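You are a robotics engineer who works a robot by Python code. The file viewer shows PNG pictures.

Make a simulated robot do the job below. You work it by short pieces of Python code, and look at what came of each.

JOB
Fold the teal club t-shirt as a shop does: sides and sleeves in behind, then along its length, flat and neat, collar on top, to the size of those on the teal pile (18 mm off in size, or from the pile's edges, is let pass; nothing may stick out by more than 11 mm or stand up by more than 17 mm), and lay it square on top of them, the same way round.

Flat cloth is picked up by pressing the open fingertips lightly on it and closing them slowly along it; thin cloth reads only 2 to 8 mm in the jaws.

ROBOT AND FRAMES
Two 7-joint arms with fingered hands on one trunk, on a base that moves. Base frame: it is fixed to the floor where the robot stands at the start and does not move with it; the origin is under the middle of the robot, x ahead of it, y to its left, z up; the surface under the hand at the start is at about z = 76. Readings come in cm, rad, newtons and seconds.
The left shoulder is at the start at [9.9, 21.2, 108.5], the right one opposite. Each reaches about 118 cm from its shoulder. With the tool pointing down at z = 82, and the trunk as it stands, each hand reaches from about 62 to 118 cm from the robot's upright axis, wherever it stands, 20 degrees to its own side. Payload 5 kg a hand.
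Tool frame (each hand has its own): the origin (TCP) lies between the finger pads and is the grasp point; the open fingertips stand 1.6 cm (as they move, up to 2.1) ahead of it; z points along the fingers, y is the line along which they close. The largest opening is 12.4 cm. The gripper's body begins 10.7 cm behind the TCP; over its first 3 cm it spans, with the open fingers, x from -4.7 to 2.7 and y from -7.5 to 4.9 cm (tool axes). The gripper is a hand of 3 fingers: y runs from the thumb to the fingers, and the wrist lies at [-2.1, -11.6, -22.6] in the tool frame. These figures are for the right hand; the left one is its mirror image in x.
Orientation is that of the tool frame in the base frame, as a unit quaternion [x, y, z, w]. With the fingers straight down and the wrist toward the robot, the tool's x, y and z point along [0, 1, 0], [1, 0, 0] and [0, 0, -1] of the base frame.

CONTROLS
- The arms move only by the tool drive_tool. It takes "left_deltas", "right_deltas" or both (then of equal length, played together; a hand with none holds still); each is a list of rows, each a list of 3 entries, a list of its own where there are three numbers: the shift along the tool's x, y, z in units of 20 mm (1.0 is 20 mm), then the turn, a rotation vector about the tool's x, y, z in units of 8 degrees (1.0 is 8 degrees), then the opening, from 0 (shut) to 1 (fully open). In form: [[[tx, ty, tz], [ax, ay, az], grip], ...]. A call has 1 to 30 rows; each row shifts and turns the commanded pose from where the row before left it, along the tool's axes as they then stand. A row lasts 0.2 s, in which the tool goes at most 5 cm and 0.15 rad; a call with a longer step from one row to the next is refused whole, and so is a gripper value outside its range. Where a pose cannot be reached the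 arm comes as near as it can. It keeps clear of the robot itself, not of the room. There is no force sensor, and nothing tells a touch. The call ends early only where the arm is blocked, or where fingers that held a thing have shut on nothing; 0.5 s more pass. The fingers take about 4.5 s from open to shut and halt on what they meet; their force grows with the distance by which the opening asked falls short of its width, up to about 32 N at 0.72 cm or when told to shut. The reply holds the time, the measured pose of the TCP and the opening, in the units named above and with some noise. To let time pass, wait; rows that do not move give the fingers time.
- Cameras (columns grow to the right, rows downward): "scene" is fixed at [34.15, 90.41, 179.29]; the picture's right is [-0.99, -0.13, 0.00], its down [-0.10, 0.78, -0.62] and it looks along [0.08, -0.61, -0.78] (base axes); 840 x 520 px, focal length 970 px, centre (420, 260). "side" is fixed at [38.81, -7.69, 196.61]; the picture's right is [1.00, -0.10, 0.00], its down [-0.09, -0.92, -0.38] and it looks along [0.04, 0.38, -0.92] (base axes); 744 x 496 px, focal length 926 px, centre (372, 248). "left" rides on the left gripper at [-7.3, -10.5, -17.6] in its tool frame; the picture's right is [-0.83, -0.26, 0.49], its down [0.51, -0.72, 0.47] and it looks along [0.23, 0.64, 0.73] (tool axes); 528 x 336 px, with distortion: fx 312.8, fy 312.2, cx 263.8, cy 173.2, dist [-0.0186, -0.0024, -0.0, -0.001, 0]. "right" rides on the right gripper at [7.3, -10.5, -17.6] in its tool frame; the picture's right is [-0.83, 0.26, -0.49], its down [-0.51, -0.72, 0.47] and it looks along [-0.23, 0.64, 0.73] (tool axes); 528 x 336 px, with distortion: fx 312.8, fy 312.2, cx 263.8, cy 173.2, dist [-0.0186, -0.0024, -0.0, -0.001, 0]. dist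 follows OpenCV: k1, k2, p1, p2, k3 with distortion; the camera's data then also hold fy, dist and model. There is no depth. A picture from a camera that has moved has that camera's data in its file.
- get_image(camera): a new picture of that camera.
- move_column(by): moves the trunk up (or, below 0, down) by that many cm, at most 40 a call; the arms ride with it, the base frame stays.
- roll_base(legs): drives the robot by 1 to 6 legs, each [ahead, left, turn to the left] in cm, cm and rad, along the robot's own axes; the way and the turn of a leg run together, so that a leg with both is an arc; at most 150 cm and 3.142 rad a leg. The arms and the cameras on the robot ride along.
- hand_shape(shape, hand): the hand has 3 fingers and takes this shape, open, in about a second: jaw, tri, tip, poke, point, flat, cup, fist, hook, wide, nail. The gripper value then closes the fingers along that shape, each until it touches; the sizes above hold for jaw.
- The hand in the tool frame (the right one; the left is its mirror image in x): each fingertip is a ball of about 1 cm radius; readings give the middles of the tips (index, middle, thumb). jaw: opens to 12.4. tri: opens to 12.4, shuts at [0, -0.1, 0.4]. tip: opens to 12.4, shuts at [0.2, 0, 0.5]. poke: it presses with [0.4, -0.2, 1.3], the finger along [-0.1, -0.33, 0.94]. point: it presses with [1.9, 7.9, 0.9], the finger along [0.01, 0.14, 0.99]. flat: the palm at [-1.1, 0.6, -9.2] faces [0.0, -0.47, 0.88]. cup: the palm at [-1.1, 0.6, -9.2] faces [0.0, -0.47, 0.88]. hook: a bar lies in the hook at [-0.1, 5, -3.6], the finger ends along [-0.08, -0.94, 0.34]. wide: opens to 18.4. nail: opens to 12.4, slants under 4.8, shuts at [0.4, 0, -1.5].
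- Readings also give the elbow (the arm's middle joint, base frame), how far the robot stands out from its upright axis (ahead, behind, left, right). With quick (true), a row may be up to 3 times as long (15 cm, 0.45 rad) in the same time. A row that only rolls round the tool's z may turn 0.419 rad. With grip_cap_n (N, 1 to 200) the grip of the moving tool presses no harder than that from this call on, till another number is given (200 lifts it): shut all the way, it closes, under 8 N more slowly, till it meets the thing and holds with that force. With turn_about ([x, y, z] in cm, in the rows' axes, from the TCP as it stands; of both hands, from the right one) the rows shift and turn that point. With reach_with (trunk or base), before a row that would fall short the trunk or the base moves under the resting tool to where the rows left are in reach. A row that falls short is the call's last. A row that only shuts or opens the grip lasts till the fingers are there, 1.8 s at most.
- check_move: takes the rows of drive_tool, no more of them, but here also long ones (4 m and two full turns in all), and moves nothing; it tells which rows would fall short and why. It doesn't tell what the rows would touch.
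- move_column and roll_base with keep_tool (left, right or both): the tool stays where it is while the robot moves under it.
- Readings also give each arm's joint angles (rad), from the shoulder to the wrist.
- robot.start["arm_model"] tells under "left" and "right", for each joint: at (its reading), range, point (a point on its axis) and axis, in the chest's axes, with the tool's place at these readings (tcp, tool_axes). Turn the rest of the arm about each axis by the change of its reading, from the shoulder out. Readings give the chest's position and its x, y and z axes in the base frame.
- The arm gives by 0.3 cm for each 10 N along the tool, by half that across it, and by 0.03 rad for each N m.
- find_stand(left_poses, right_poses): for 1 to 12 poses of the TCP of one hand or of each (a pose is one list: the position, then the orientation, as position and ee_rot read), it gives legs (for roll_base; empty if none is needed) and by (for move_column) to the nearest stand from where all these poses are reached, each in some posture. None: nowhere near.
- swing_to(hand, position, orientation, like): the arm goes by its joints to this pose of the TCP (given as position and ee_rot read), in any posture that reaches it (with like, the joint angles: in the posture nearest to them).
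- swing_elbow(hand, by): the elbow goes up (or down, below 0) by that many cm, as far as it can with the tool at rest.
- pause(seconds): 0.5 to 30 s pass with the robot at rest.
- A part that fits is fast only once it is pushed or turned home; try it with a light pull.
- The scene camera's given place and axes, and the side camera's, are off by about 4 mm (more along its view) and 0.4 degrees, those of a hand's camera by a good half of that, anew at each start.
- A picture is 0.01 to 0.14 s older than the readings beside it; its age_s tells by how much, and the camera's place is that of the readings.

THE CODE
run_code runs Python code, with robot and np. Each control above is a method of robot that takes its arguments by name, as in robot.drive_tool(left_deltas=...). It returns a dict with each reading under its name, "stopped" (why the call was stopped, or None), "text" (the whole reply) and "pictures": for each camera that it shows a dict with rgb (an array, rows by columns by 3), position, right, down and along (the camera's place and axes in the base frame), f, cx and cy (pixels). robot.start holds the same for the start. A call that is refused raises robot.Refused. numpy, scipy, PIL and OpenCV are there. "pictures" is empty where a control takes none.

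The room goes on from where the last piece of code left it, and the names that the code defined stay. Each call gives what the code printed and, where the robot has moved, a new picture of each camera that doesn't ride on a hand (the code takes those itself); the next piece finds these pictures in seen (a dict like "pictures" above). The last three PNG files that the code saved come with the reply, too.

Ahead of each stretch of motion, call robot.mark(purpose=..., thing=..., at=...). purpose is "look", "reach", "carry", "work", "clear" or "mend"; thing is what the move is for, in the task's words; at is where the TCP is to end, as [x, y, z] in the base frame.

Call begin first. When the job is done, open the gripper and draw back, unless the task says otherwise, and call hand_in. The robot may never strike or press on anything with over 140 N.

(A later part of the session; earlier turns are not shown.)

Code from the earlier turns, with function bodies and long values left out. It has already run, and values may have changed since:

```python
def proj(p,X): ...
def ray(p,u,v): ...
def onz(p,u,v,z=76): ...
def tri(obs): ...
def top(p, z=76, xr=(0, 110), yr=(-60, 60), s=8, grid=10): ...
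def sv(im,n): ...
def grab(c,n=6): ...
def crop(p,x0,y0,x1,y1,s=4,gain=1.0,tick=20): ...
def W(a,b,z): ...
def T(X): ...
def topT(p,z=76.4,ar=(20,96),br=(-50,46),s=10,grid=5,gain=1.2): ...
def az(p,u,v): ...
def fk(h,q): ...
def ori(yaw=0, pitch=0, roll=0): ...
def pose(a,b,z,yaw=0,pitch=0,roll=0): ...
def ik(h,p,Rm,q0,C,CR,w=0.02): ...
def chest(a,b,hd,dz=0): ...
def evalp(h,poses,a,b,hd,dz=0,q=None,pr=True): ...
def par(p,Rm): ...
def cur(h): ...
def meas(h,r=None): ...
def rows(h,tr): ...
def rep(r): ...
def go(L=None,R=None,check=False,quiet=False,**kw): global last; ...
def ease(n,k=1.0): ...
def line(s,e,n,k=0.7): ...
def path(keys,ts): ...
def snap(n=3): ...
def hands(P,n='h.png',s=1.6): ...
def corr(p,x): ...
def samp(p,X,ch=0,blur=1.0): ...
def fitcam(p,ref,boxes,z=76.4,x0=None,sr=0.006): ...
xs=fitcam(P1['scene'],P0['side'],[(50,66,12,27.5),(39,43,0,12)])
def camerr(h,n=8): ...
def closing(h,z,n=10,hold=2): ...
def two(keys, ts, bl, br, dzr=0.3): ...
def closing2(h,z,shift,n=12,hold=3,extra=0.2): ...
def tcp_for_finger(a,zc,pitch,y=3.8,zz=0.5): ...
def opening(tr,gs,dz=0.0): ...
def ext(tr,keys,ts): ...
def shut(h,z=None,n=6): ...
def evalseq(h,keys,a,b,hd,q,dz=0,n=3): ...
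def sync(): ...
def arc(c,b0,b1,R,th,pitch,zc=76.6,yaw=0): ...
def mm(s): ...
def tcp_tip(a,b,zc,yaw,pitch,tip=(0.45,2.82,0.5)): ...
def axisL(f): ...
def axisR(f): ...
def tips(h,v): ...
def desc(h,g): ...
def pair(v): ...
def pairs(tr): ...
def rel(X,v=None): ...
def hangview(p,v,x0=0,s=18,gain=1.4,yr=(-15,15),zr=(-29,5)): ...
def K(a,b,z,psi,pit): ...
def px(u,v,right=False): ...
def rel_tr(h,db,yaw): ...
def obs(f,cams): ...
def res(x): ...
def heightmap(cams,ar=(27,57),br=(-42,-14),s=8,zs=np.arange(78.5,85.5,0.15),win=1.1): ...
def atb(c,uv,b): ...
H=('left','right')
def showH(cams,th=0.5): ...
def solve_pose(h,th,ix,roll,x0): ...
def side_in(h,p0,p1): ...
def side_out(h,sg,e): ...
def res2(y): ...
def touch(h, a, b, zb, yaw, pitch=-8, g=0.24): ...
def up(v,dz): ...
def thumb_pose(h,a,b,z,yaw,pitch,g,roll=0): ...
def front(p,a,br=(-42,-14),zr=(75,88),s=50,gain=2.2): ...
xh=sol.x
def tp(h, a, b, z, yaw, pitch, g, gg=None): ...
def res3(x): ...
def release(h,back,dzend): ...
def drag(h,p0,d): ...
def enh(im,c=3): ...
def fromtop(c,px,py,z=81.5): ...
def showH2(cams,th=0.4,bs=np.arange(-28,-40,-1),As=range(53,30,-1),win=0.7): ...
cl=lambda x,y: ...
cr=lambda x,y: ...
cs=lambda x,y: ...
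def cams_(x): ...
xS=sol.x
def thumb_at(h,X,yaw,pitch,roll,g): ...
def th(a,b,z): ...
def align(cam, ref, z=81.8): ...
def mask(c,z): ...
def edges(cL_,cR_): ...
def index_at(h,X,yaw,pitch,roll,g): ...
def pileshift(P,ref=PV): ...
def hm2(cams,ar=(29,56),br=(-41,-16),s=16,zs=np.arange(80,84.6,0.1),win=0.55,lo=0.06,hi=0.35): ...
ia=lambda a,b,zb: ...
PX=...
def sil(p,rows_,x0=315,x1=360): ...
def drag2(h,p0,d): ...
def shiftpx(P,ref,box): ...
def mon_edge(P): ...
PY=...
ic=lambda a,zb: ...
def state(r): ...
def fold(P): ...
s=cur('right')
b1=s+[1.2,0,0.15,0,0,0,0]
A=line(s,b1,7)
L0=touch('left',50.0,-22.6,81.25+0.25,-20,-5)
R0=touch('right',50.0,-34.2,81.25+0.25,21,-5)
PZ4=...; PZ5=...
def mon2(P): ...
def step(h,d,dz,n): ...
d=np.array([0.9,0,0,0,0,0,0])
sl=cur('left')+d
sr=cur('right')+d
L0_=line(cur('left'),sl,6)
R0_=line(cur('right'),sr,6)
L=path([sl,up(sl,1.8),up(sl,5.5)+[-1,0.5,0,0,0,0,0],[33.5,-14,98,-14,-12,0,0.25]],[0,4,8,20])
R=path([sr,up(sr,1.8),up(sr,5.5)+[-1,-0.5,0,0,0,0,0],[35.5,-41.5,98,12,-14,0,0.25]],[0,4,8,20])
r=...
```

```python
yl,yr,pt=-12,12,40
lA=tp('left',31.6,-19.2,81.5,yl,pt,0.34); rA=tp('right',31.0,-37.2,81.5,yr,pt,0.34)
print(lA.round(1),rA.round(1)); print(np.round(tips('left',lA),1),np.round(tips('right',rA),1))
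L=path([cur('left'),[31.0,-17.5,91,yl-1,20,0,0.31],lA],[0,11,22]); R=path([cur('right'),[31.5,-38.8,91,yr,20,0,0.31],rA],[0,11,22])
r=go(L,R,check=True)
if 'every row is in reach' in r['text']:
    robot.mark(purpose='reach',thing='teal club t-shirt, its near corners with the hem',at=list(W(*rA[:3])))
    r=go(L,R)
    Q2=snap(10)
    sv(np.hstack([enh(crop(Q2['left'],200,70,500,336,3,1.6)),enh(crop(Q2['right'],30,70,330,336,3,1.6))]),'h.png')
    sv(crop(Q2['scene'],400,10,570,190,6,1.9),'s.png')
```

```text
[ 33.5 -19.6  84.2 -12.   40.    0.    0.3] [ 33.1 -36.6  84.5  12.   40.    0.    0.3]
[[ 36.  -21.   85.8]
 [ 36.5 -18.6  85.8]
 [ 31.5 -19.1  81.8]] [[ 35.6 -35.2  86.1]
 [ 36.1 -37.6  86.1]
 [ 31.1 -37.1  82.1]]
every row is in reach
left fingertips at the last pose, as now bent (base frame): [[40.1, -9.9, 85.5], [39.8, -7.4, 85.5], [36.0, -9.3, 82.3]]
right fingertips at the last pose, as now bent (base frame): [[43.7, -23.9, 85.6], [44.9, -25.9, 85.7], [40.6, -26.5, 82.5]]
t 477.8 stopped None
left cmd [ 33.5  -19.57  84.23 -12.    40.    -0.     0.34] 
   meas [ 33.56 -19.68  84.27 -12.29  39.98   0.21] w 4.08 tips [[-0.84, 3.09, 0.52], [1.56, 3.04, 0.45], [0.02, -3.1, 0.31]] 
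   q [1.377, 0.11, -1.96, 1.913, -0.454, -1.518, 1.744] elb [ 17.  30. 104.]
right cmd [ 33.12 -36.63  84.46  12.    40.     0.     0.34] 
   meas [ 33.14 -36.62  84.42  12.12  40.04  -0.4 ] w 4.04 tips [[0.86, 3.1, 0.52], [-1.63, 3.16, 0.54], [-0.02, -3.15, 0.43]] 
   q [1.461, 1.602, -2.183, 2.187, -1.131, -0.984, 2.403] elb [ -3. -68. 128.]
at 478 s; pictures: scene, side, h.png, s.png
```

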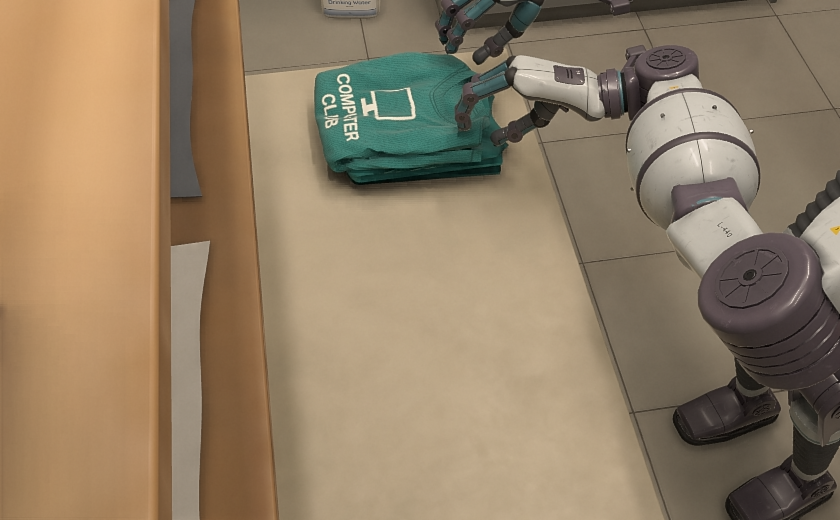

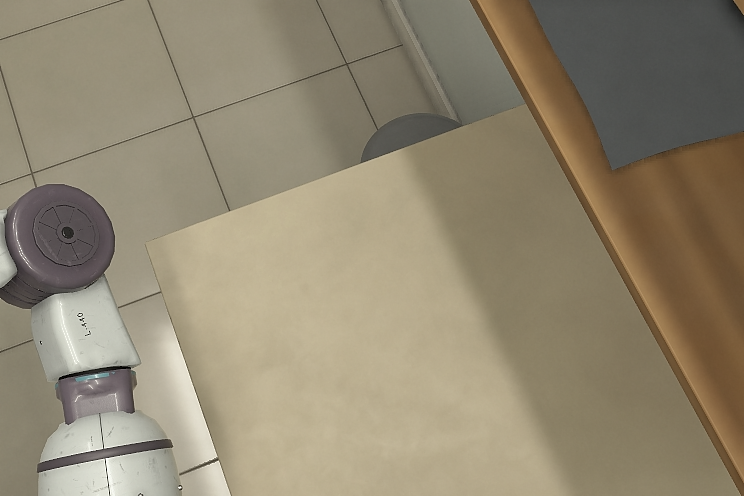

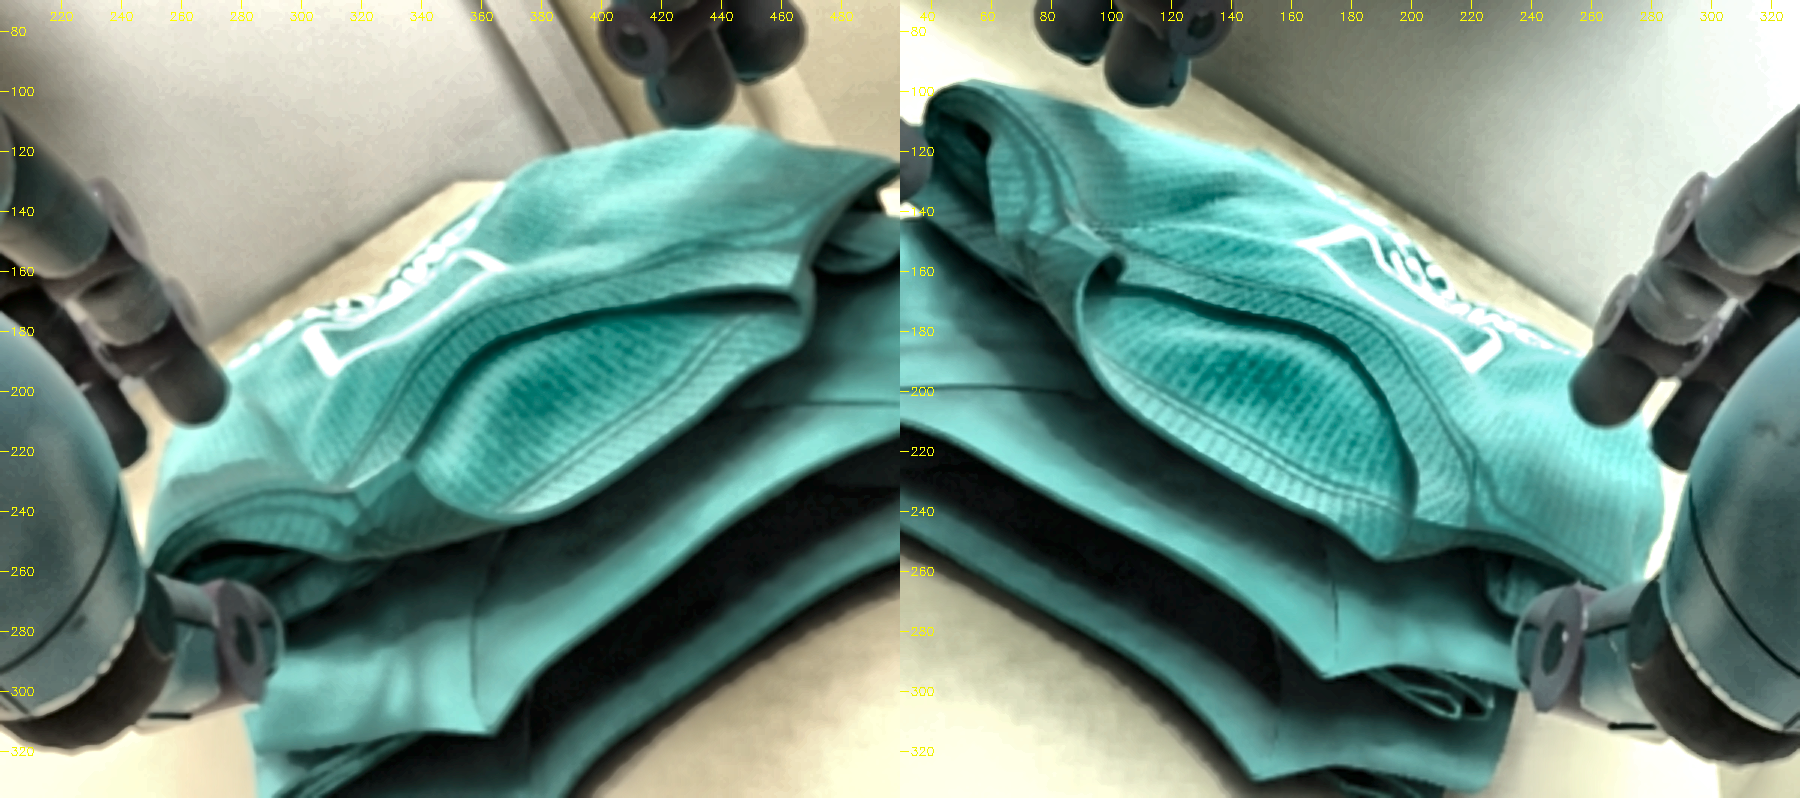

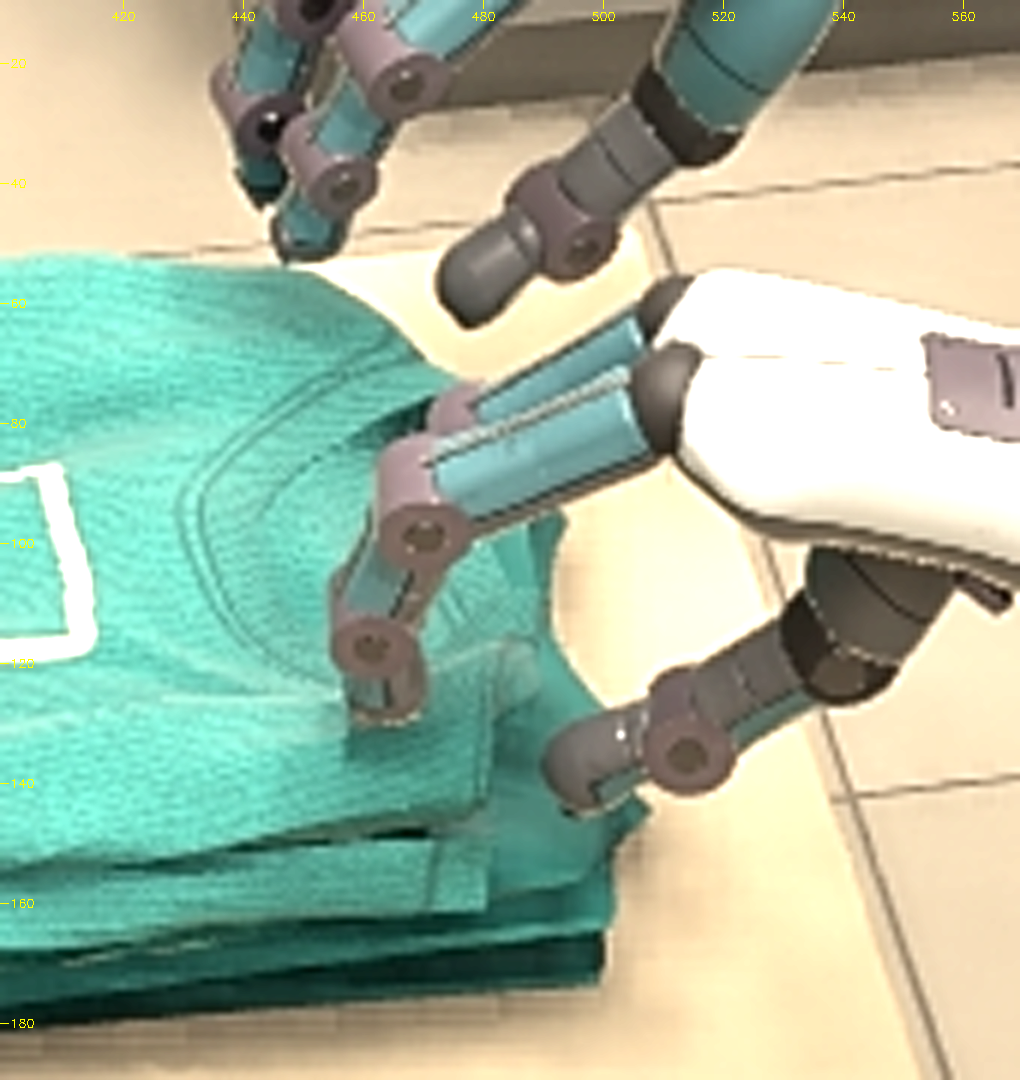

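```python
print(xh.round(3))
cL=corr(Q2['left'],xh[:6]); cR=corr(Q2['right'],xh[6:]); S=corr(Q2['scene'],xs)
print(T(np.array(cL['position'])).round(1),T(np.array(cR['position'])).round(1))
sv(np.vstack([np.hstack([front(c,34.3,(-26,-14),(77,85),60,1.6) for c in (cL,cR)]),np.hstack([front(c,33.6,(-42,-30),(77,85),60,1.6) for c in (cL,cR)])]),'f.png')
sv(np.hstack([enh(crop(Q2['right'],0,80,110,190,8,1.6)),enh(crop(Q2['left'],418,90,528,200,8,1.6))]),'h.png')
```

```text
[ 0.197 -0.157 -0.382 -0.007 -0.001  0.004 -0.123 -0.029 -0.499 -0.001  0.005 -0.003]
[ 13.2 -22.9  90.7] [ 12.7 -33.4  90.5]
at 478 s; pictures: f.png, h.png
```

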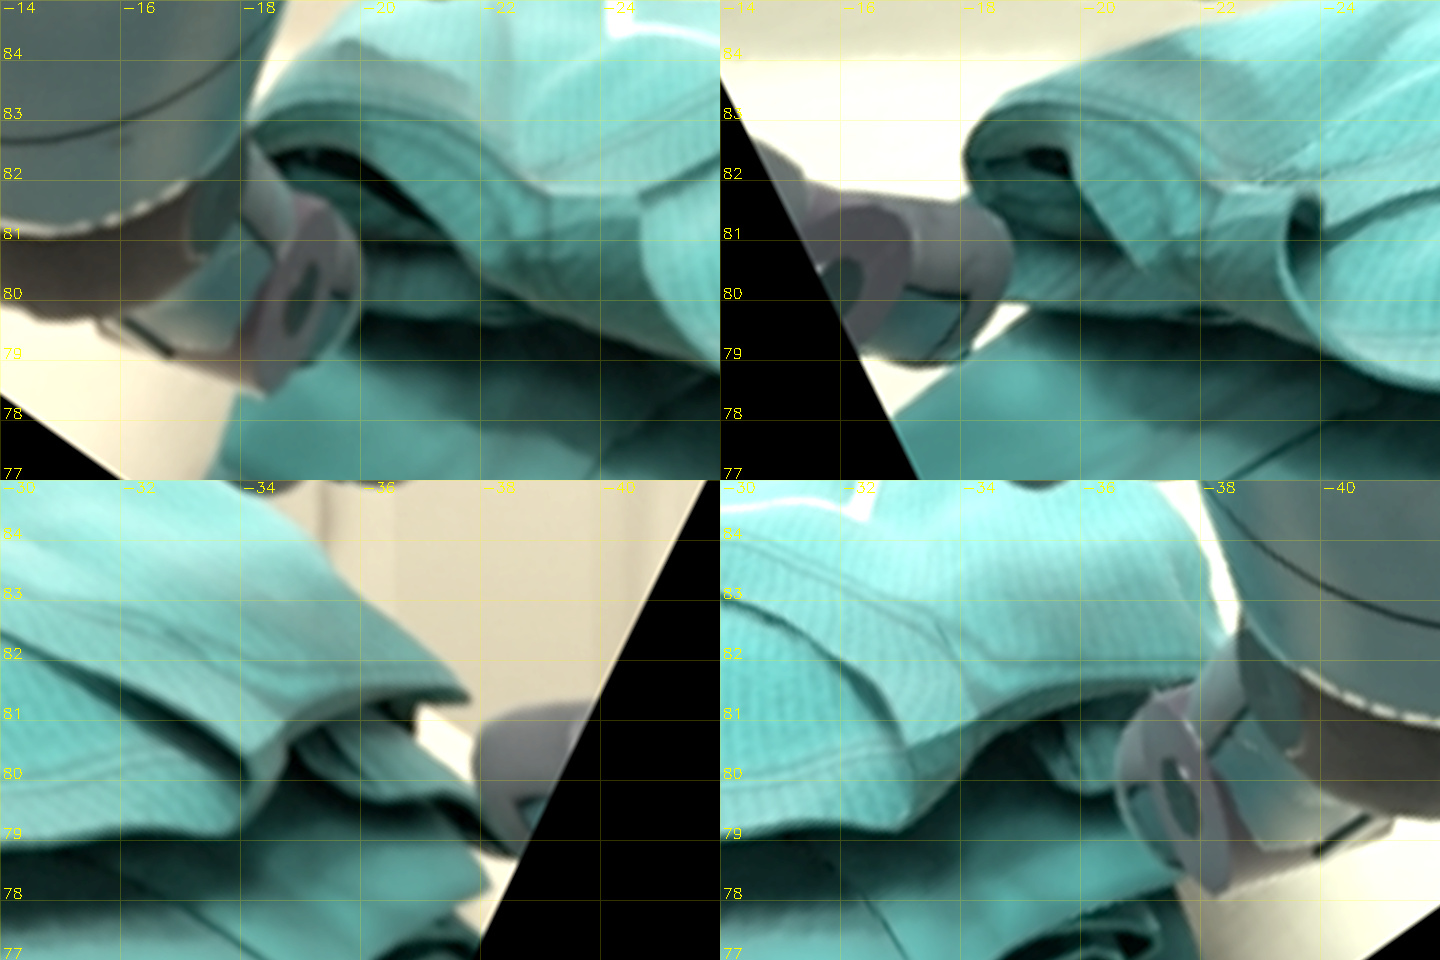

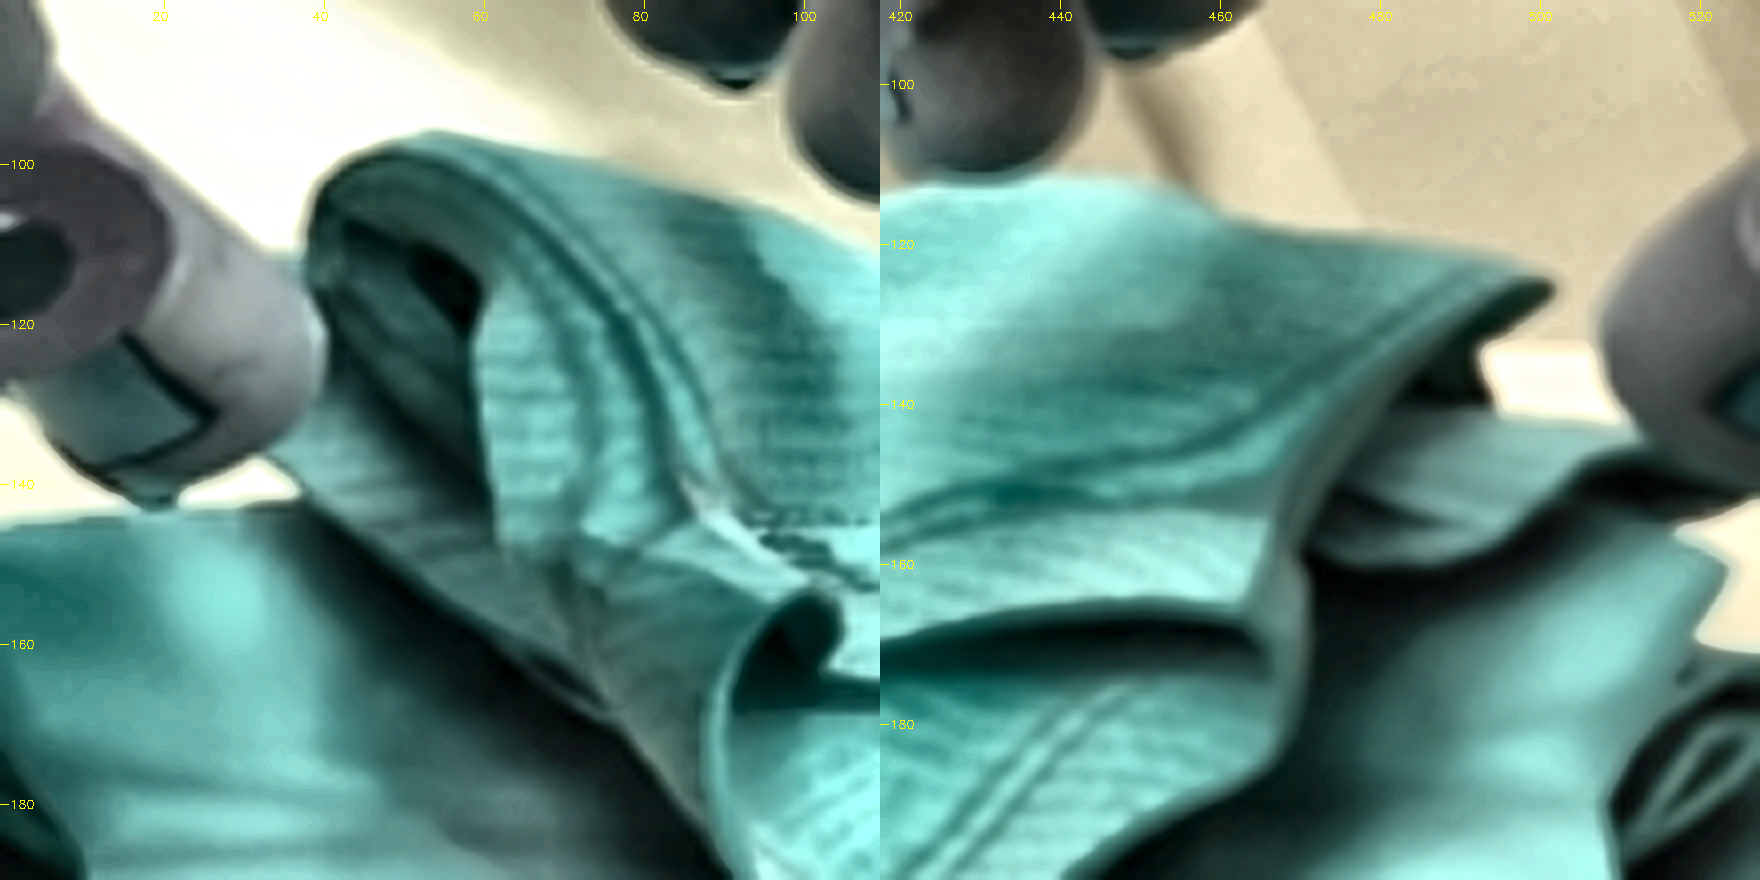

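```python
XL,e1=tri([(cR,25.5,125.5),(S,496.3,138.2)]); XR,e2=tri([(cL,522,133),(S,478.6,57.8)])
print(T(XL).round(2),e1,T(XR).round(2),e2)
oL=np.clip(np.array([31.6,-19.2,81.5])-T(XL),-0.4,0.4); oR=np.clip(np.array([31.0,-37.2,81.5])-T(XR),-0.4,0.4); print(oL.round(2),oR.round(2))
tl=lambda a,b,z:tp('left',a+oL[0],b+oL[1],z+oL[2],yl,pt,0.34)
tr_=lambda a,b,z:tp('right',a+oR[0],b+oR[1],z+oR[2],yr,pt,0.34)
L=path([cur('left'),tl(33.6,-19.2,81.4),tl(34.8,-19.2,81.35),tl(35.2,-19.2,81.2)],[0,6,11,15])
R=path([cur('right'),tr_(33.0,-37.1,81.55),tr_(34.3,-37.1,81.45),tr_(34.7,-37.1,81.2)],[0,6,11,15])
r=go(L,R,check=True)
def dev(r): return [(meas(h,r)-cur(h)[:6]).round(2).tolist() for h in H],[r[h+'_fingertips'][2] for h in H]
if 'every row is in reach' in r['text']:
    r=go(L,R,quiet=True); print(dev(r))
    Q3=snap(6)
    sv(np.hstack([enh(crop(Q3['left'],200,70,528,336,3,1.6)),enh(crop(Q3['right'],0,70,330,336,3,1.6))]),'h.png')
    sv(crop(Q3['scene'],400,10,570,190,6,1.9),'s.png')
```

```text
[ 31.95 -19.49  81.44] [array([-1.7,  0. ]), array([-0.5, -0.5])] [ 31.   -36.86  81.45] [array([ 0.2, -0.6]), array([-0.1,  0.2])]
[-0.35  0.29  0.06] [ 0.   -0.34  0.05]
every row is in reach
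left fingertips at the last pose, as now bent (base frame): [[43.5, -8.7, 85.7], [43.3, -6.2, 85.6], [38.6, -8.2, 81.9]]
right fingertips at the last pose, as now bent (base frame): [[47.7, -22.7, 85.8], [48.9, -24.9, 85.9], [44.0, -25.8, 81.9]]
([[0.04, -0.02, 0.12, -0.29, -0.02, 0.21], [-0.03, 0.0, 0.02, 0.12, 0.04, -0.4]], [[-0.01, -3.07, 0.38], [-0.02, -3.15, 0.43]])
at 481 s; pictures: scene, side, h.png, s.png
```

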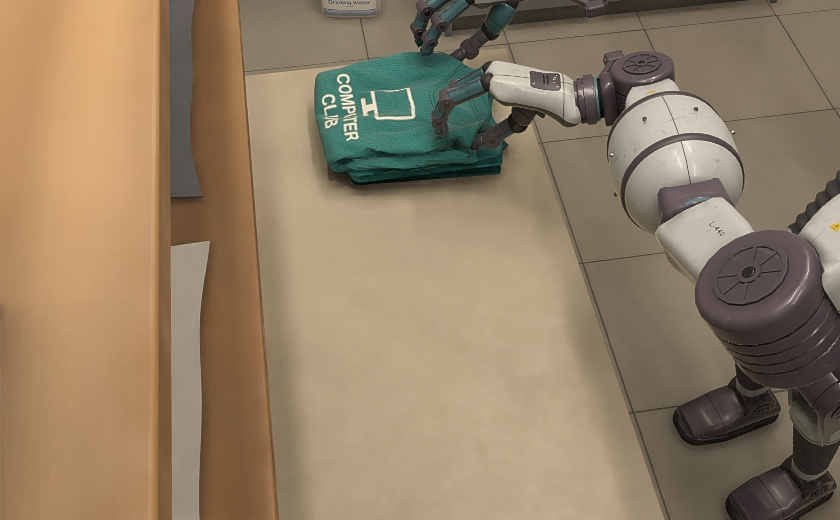

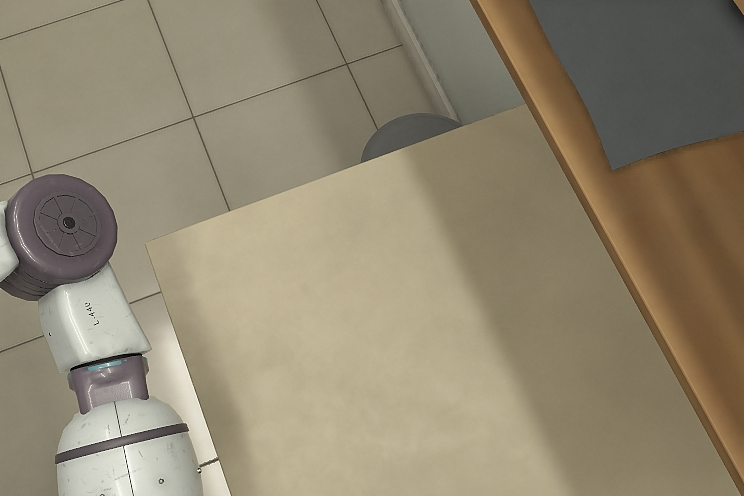

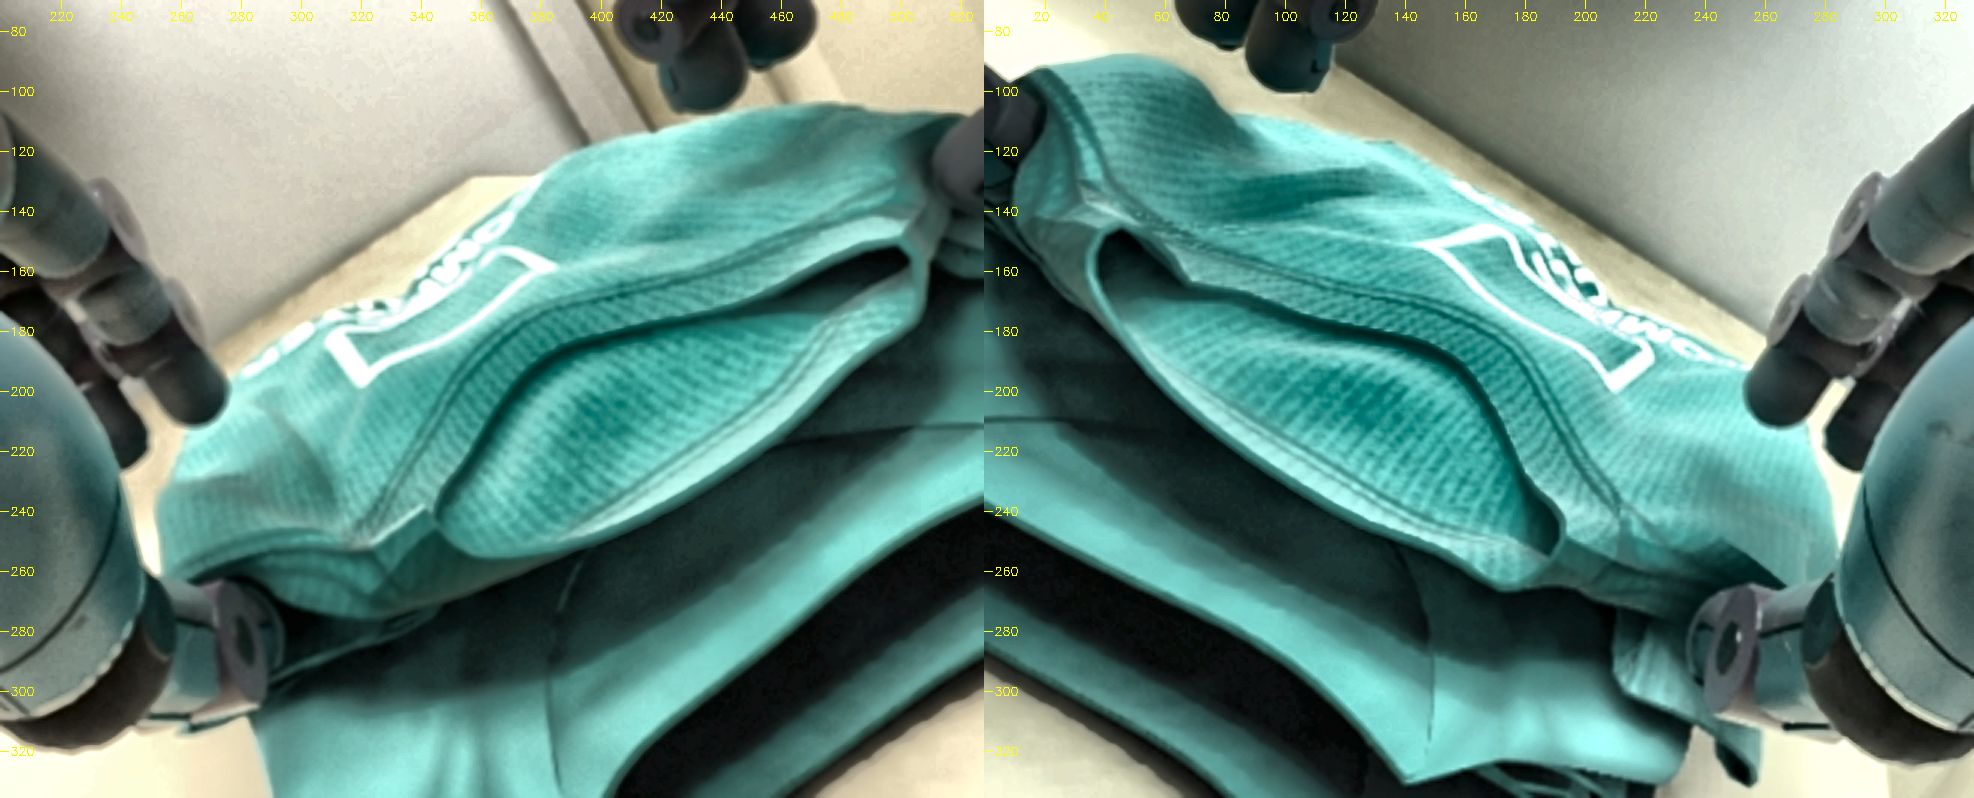

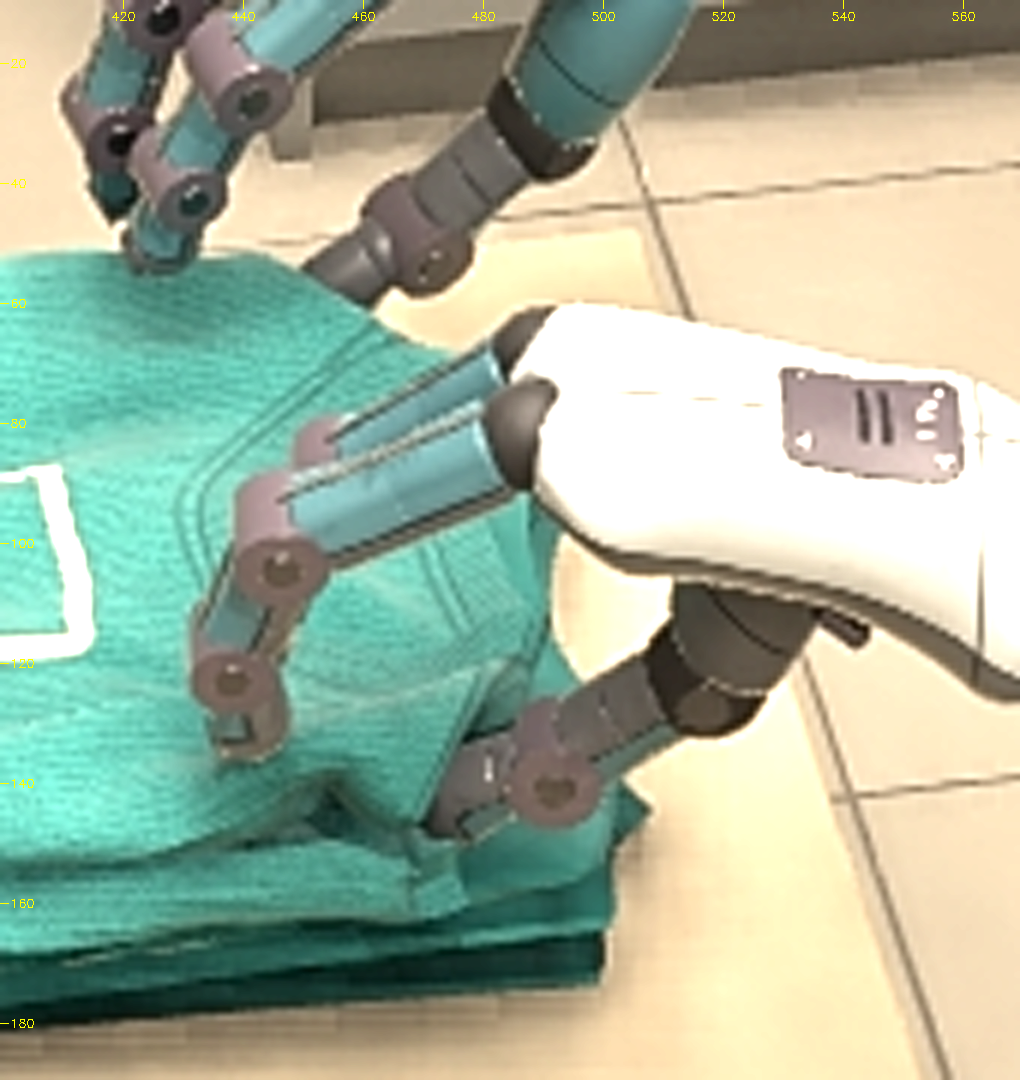

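```python
cL=corr(Q3['left'],xh[:6]); cR=corr(Q3['right'],xh[6:]); S=corr(Q3['scene'],xs)
sv(np.hstack([enh(crop(Q3['left'],235,235,355,335,7,2.2),5),enh(crop(Q3['right'],175,235,295,335,7,2.2),5)]),'h.png')
for nm,c,pts in(('L',cL,((262,313),(272,311),(290,299),(310,291),(335,277))),('R',cR,((211,299),(230,308),(245,314),(255,331)))):
    print(nm,[T(onz(c,u,v,79.95)).round(1)[:2].tolist() for u,v in pts])
sv(enh(crop(Q3['scene'],435,115,515,175,14,1.9)),'s.png')
print(T(onz(S,477,159.5,79.9)).round(1),T(onz(S,474,152,80.8)).round(1),T(onz(S,477,141.5,81.2)).round(1))
```

```text
L [[35.2, -16.9], [34.8, -17.7], [34.9, -19.0], [34.4, -20.4], [34.2, -22.2]]
R [[32.8, -35.8], [33.1, -37.0], [33.4, -38.0], [32.5, -38.8]]
[ 35.1 -17.1  79.9] [ 35.4 -17.8  80.8] [ 34.7 -19.4  81.2]
at 481 s; pictures: h.png, s.png
```

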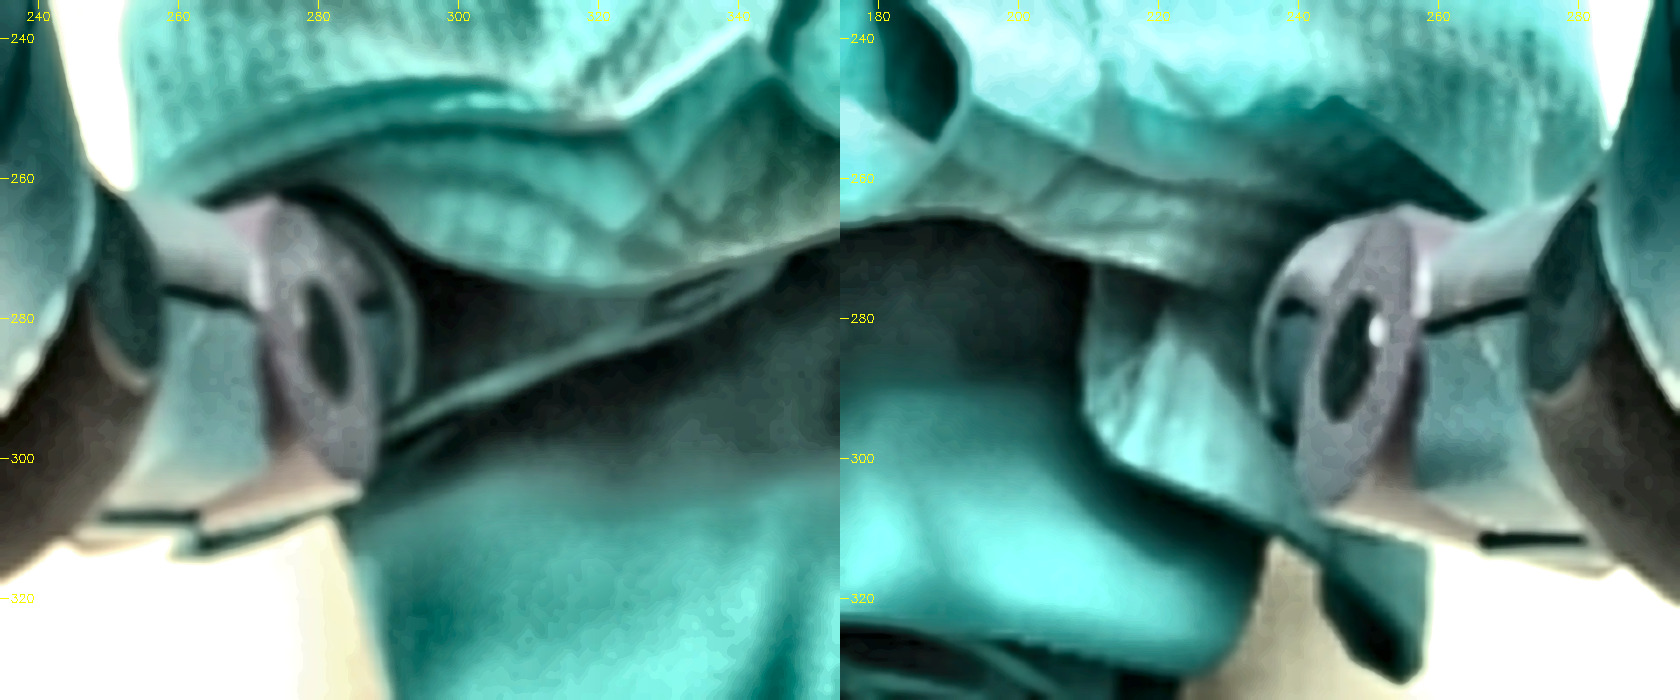

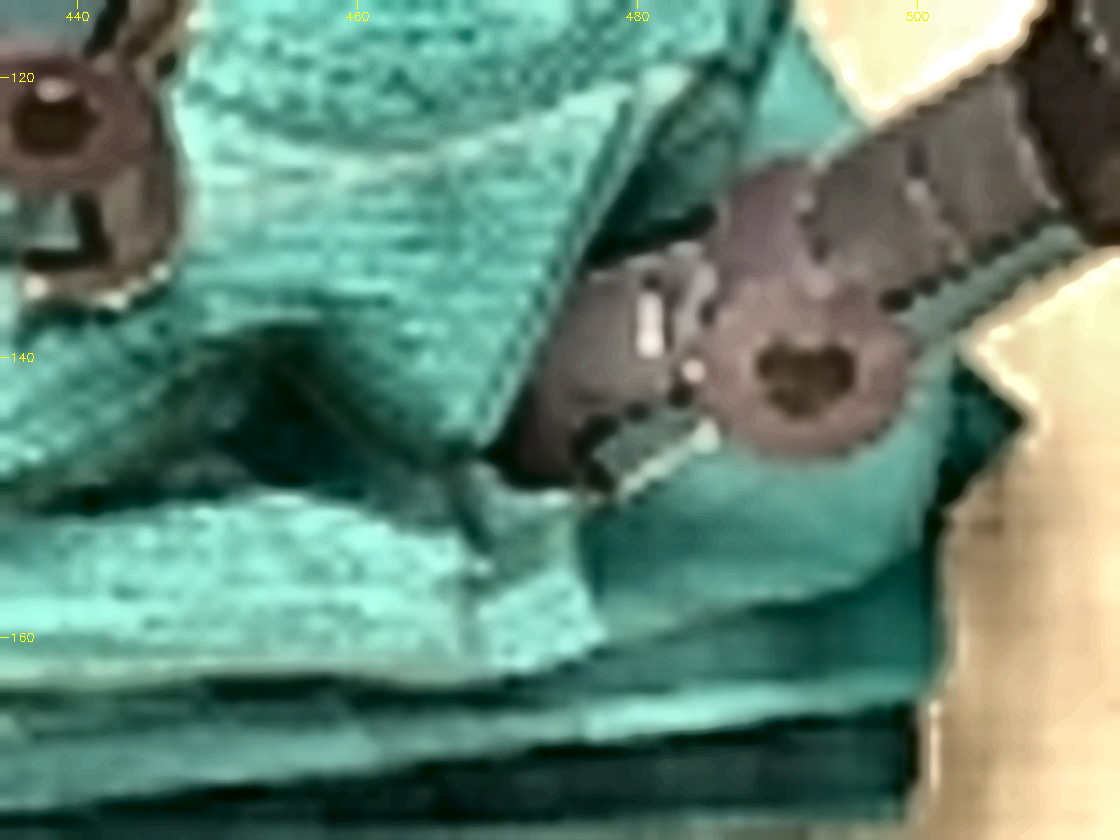

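```python
L=path([cur('left'),tl(35.15,-19.2,81.85),tl(35.85,-19.2,81.9),tl(35.95,-19.2,81.2)],[0,4,8,13])
R=line(cur('right'),tr_(34.7,-37.1,81.05),13)
r=go(L,R,check=True)
if 'every row is in reach' in r['text']:
    r=go(L,R,quiet=True); print(dev(r))
    zl,zr=81.2,81.05
    for i in range(3):
        dl,dr=[(meas(h,r)-cur(h)[:6])[2] for h in H]
        ml,mr=dl<0.2,dr<0.12
        if not(ml or mr): break
        zl-=0.17*ml; zr-=0.17*mr
        r=go(line(cur('left'),tl(35.95,-19.2,zl),2),line(cur('right'),tr_(34.7,-37.1,zr),2),quiet=True); print(round(zl,2),round(zr,2),dev(r))
    Q4=snap(6)
    sv(np.hstack([enh(crop(Q4['left'],235,235,355,335,7,2.2),5),enh(crop(Q4['right'],175,235,295,335,7,2.2),5)]),'h.png')
    sv(enh(crop(Q4['scene'],435,115,515,175,14,1.9)),'s.png')
```

```text
every row is in reach
left fingertips at the last pose, as now bent (base frame): [[44.3, -8.4, 85.7], [44.0, -5.9, 85.6], [39.4, -7.9, 81.8]]
right fingertips at the last pose, as now bent (base frame): [[47.7, -22.7, 85.7], [48.9, -24.9, 85.7], [44.0, -25.8, 81.8]]
([[0.07, 0.0, 0.08, -0.29, -0.02, 0.21], [-0.03, -0.05, 0.05, 0.12, 0.04, -0.4]], [[-0.06, -3.07, 0.27], [-0.03, -3.18, 0.25]])
81.03 80.88 ([[0.02, -0.01, 0.07, -0.29, -0.02, 0.21], [-0.09, 0.03, 0.11, 0.18, -0.14, -0.38]], [[0.03, -3.22, 0.28], [-0.03, -3.13, 0.4]])
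80.86 80.71 ([[-0.01, -0.07, 0.19, -0.29, -0.17, 0.21], [-0.06, -0.03, 0.23, 0.18, -0.14, -0.38]], [[0.01, -3.07, 0.35], [0.03, -3.11, 0.35]])
80.69 80.71 ([[-0.01, -0.05, 0.28, -0.29, -0.17, 0.21], [-0.06, 0.03, 0.28, 0.08, -0.01, -0.28]], [[-0.02, -3.07, 0.25], [0.03, -3.11, 0.35]])
at 487 s; pictures: scene, side, h.png, s.png
```

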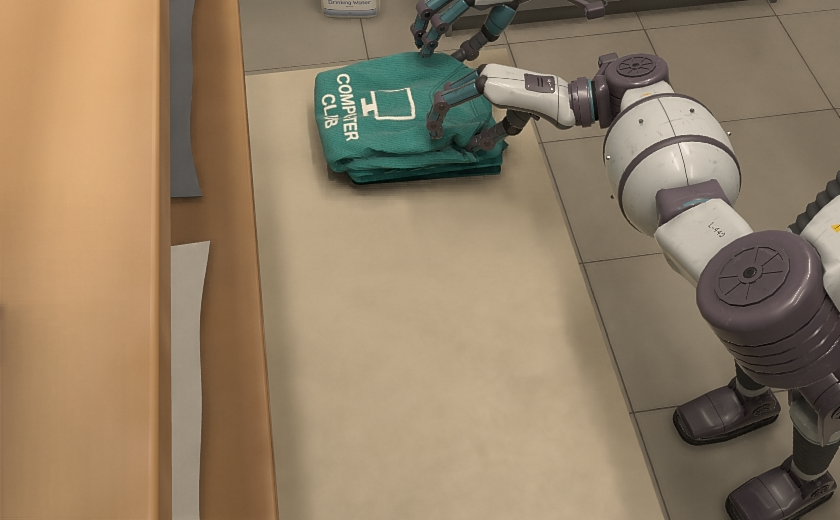

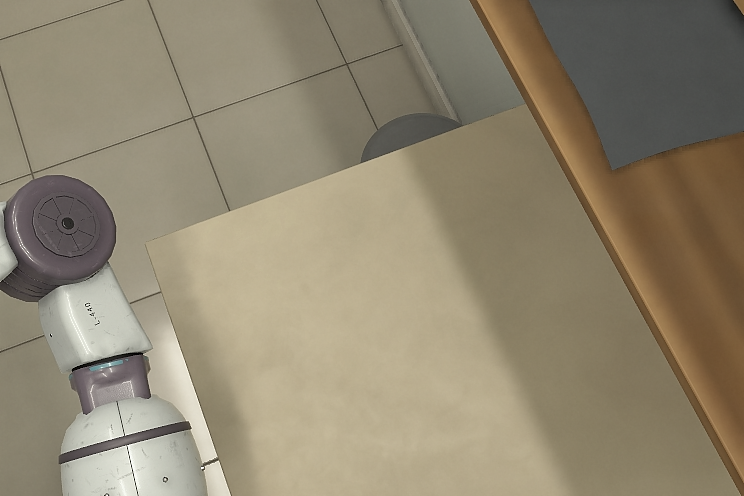

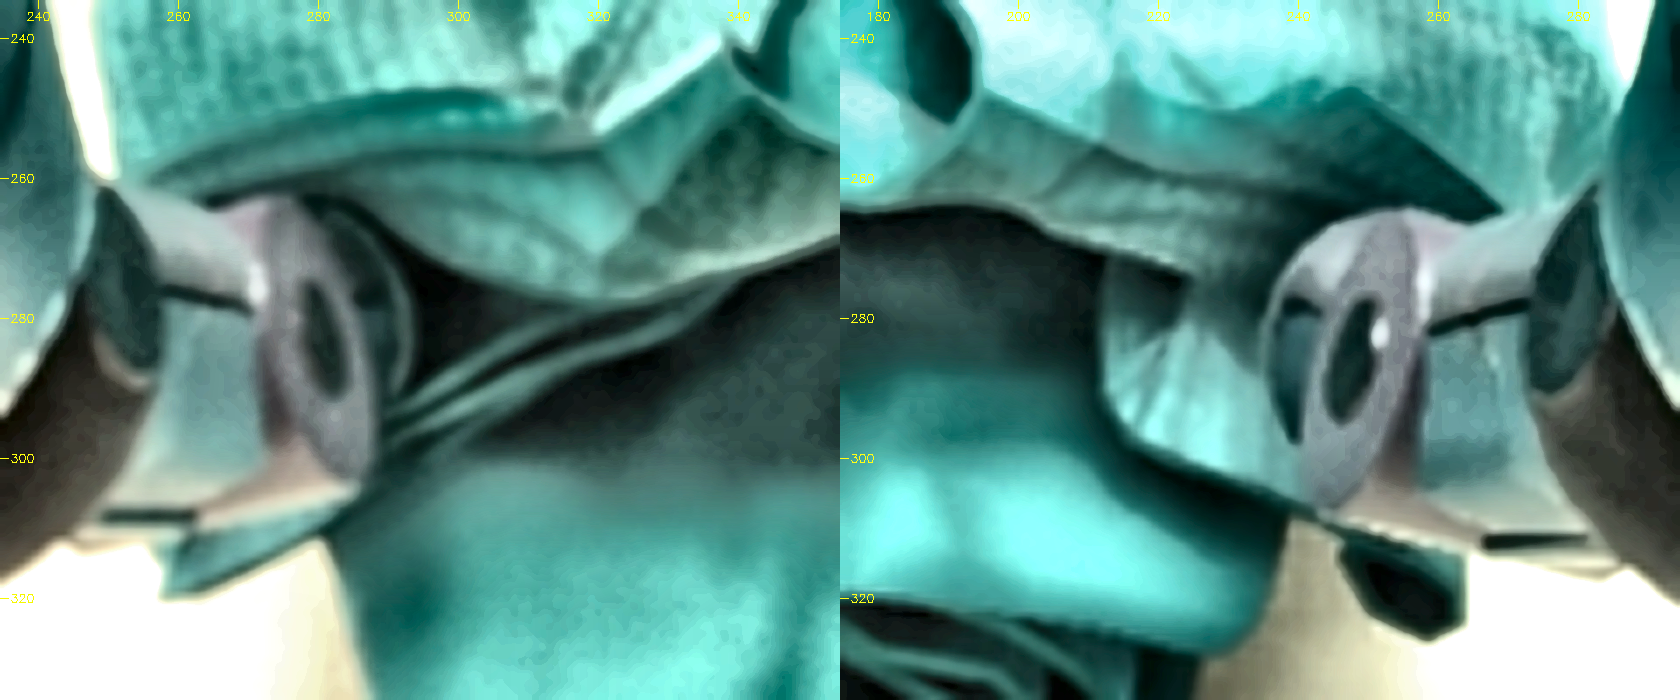

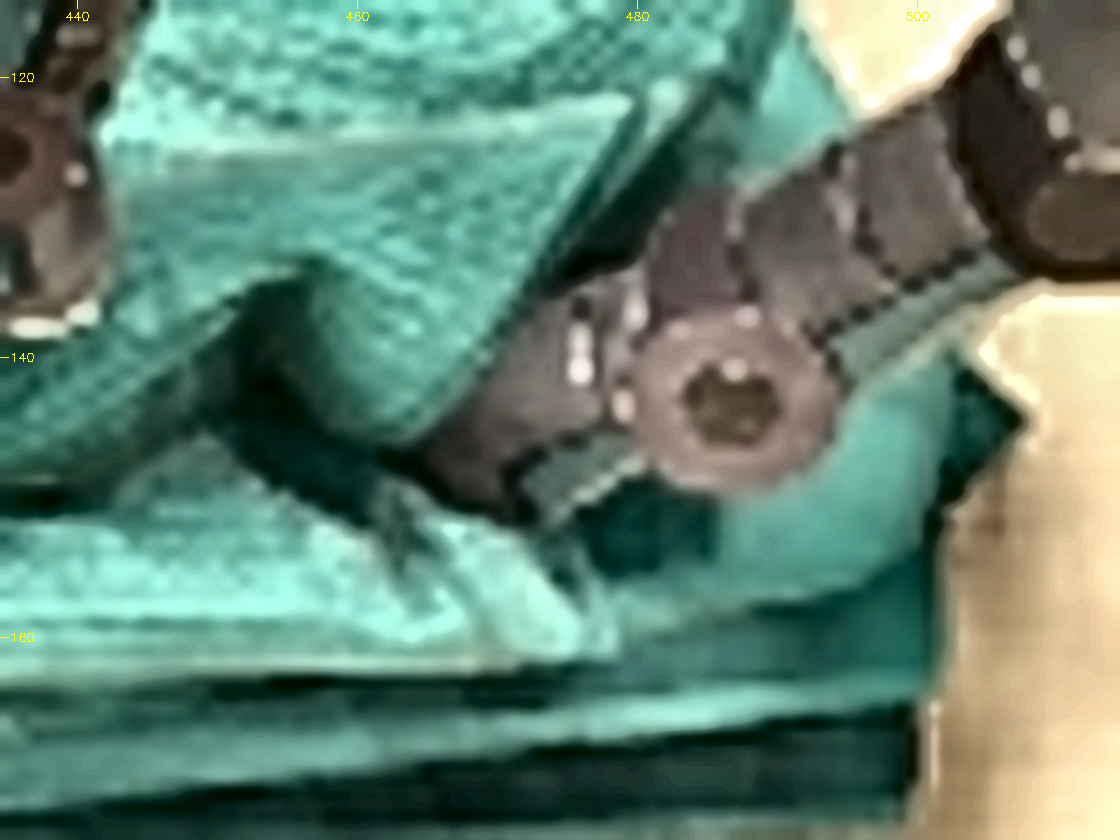

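```python
d=np.array([-1.3,0,0.05,0,0,0,0])
L=line(cur('left'),cur('left')+d,9); R=line(cur('right'),cur('right')+d,9)
def fold(P): 
    S_=corr(P['scene'],xs); return np.array([T(onz(S_,u,v,80.5))[0] for u,v in sil(P['scene'],range(80,170,10),300,360)]).round(2)
r=go(L,R,check=True)
if 'every row is in reach' in r['text']:
    robot.mark(purpose='mend',thing='teal club t-shirt, draw it square onto the pile by its hem',at=list(W(*(R[-1,:3]+[-1.3,0,0]))))
    r=go(L,R,quiet=True); print(dev(r))
    Q5=snap(6); print(fold(Q4),fold(Q5)); print('pile',pileshift(Q5,Q4),'monitor',mon2(Q4),mon2(Q5))
    sv(np.hstack([enh(crop(Q5['left'],200,70,528,336,3,1.6)),enh(crop(Q5['right'],0,70,330,336,3,1.6))]),'h.png')
    sv(np.vstack([crop(P_['scene'],305,90,525,195,6,2.0) for P_ in (Q4,Q5)]),'s.png')
```

```text
every row is in reach
left fingertips at the last pose, as now bent (base frame): [[43.1, -8.8, 85.2], [42.8, -6.3, 85.2], [38.1, -8.3, 81.4]]
right fingertips at the last pose, as now bent (base frame): [[46.5, -23.1, 85.4], [47.7, -25.2, 85.4], [42.7, -26.2, 81.6]]
([[0.13, -0.05, 0.25, -0.26, -0.1, 0.11], [0.11, -0.06, 0.28, 0.12, 0.28, -0.55]], [[0.04, -3.33, 0.43], [-0.01, -3.08, 0.39]])
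[56.13 56.46 56.66 56.9  56.77 56.59 56.46 56.44 56.19] [55.73 56.03 56.29 56.57 56.46 56.33 56.22 56.22 55.99]
pile [ 0.83 -0.37] monitor 3.63 3.33
at 489 s; pictures: scene, side, h.png, s.png
```

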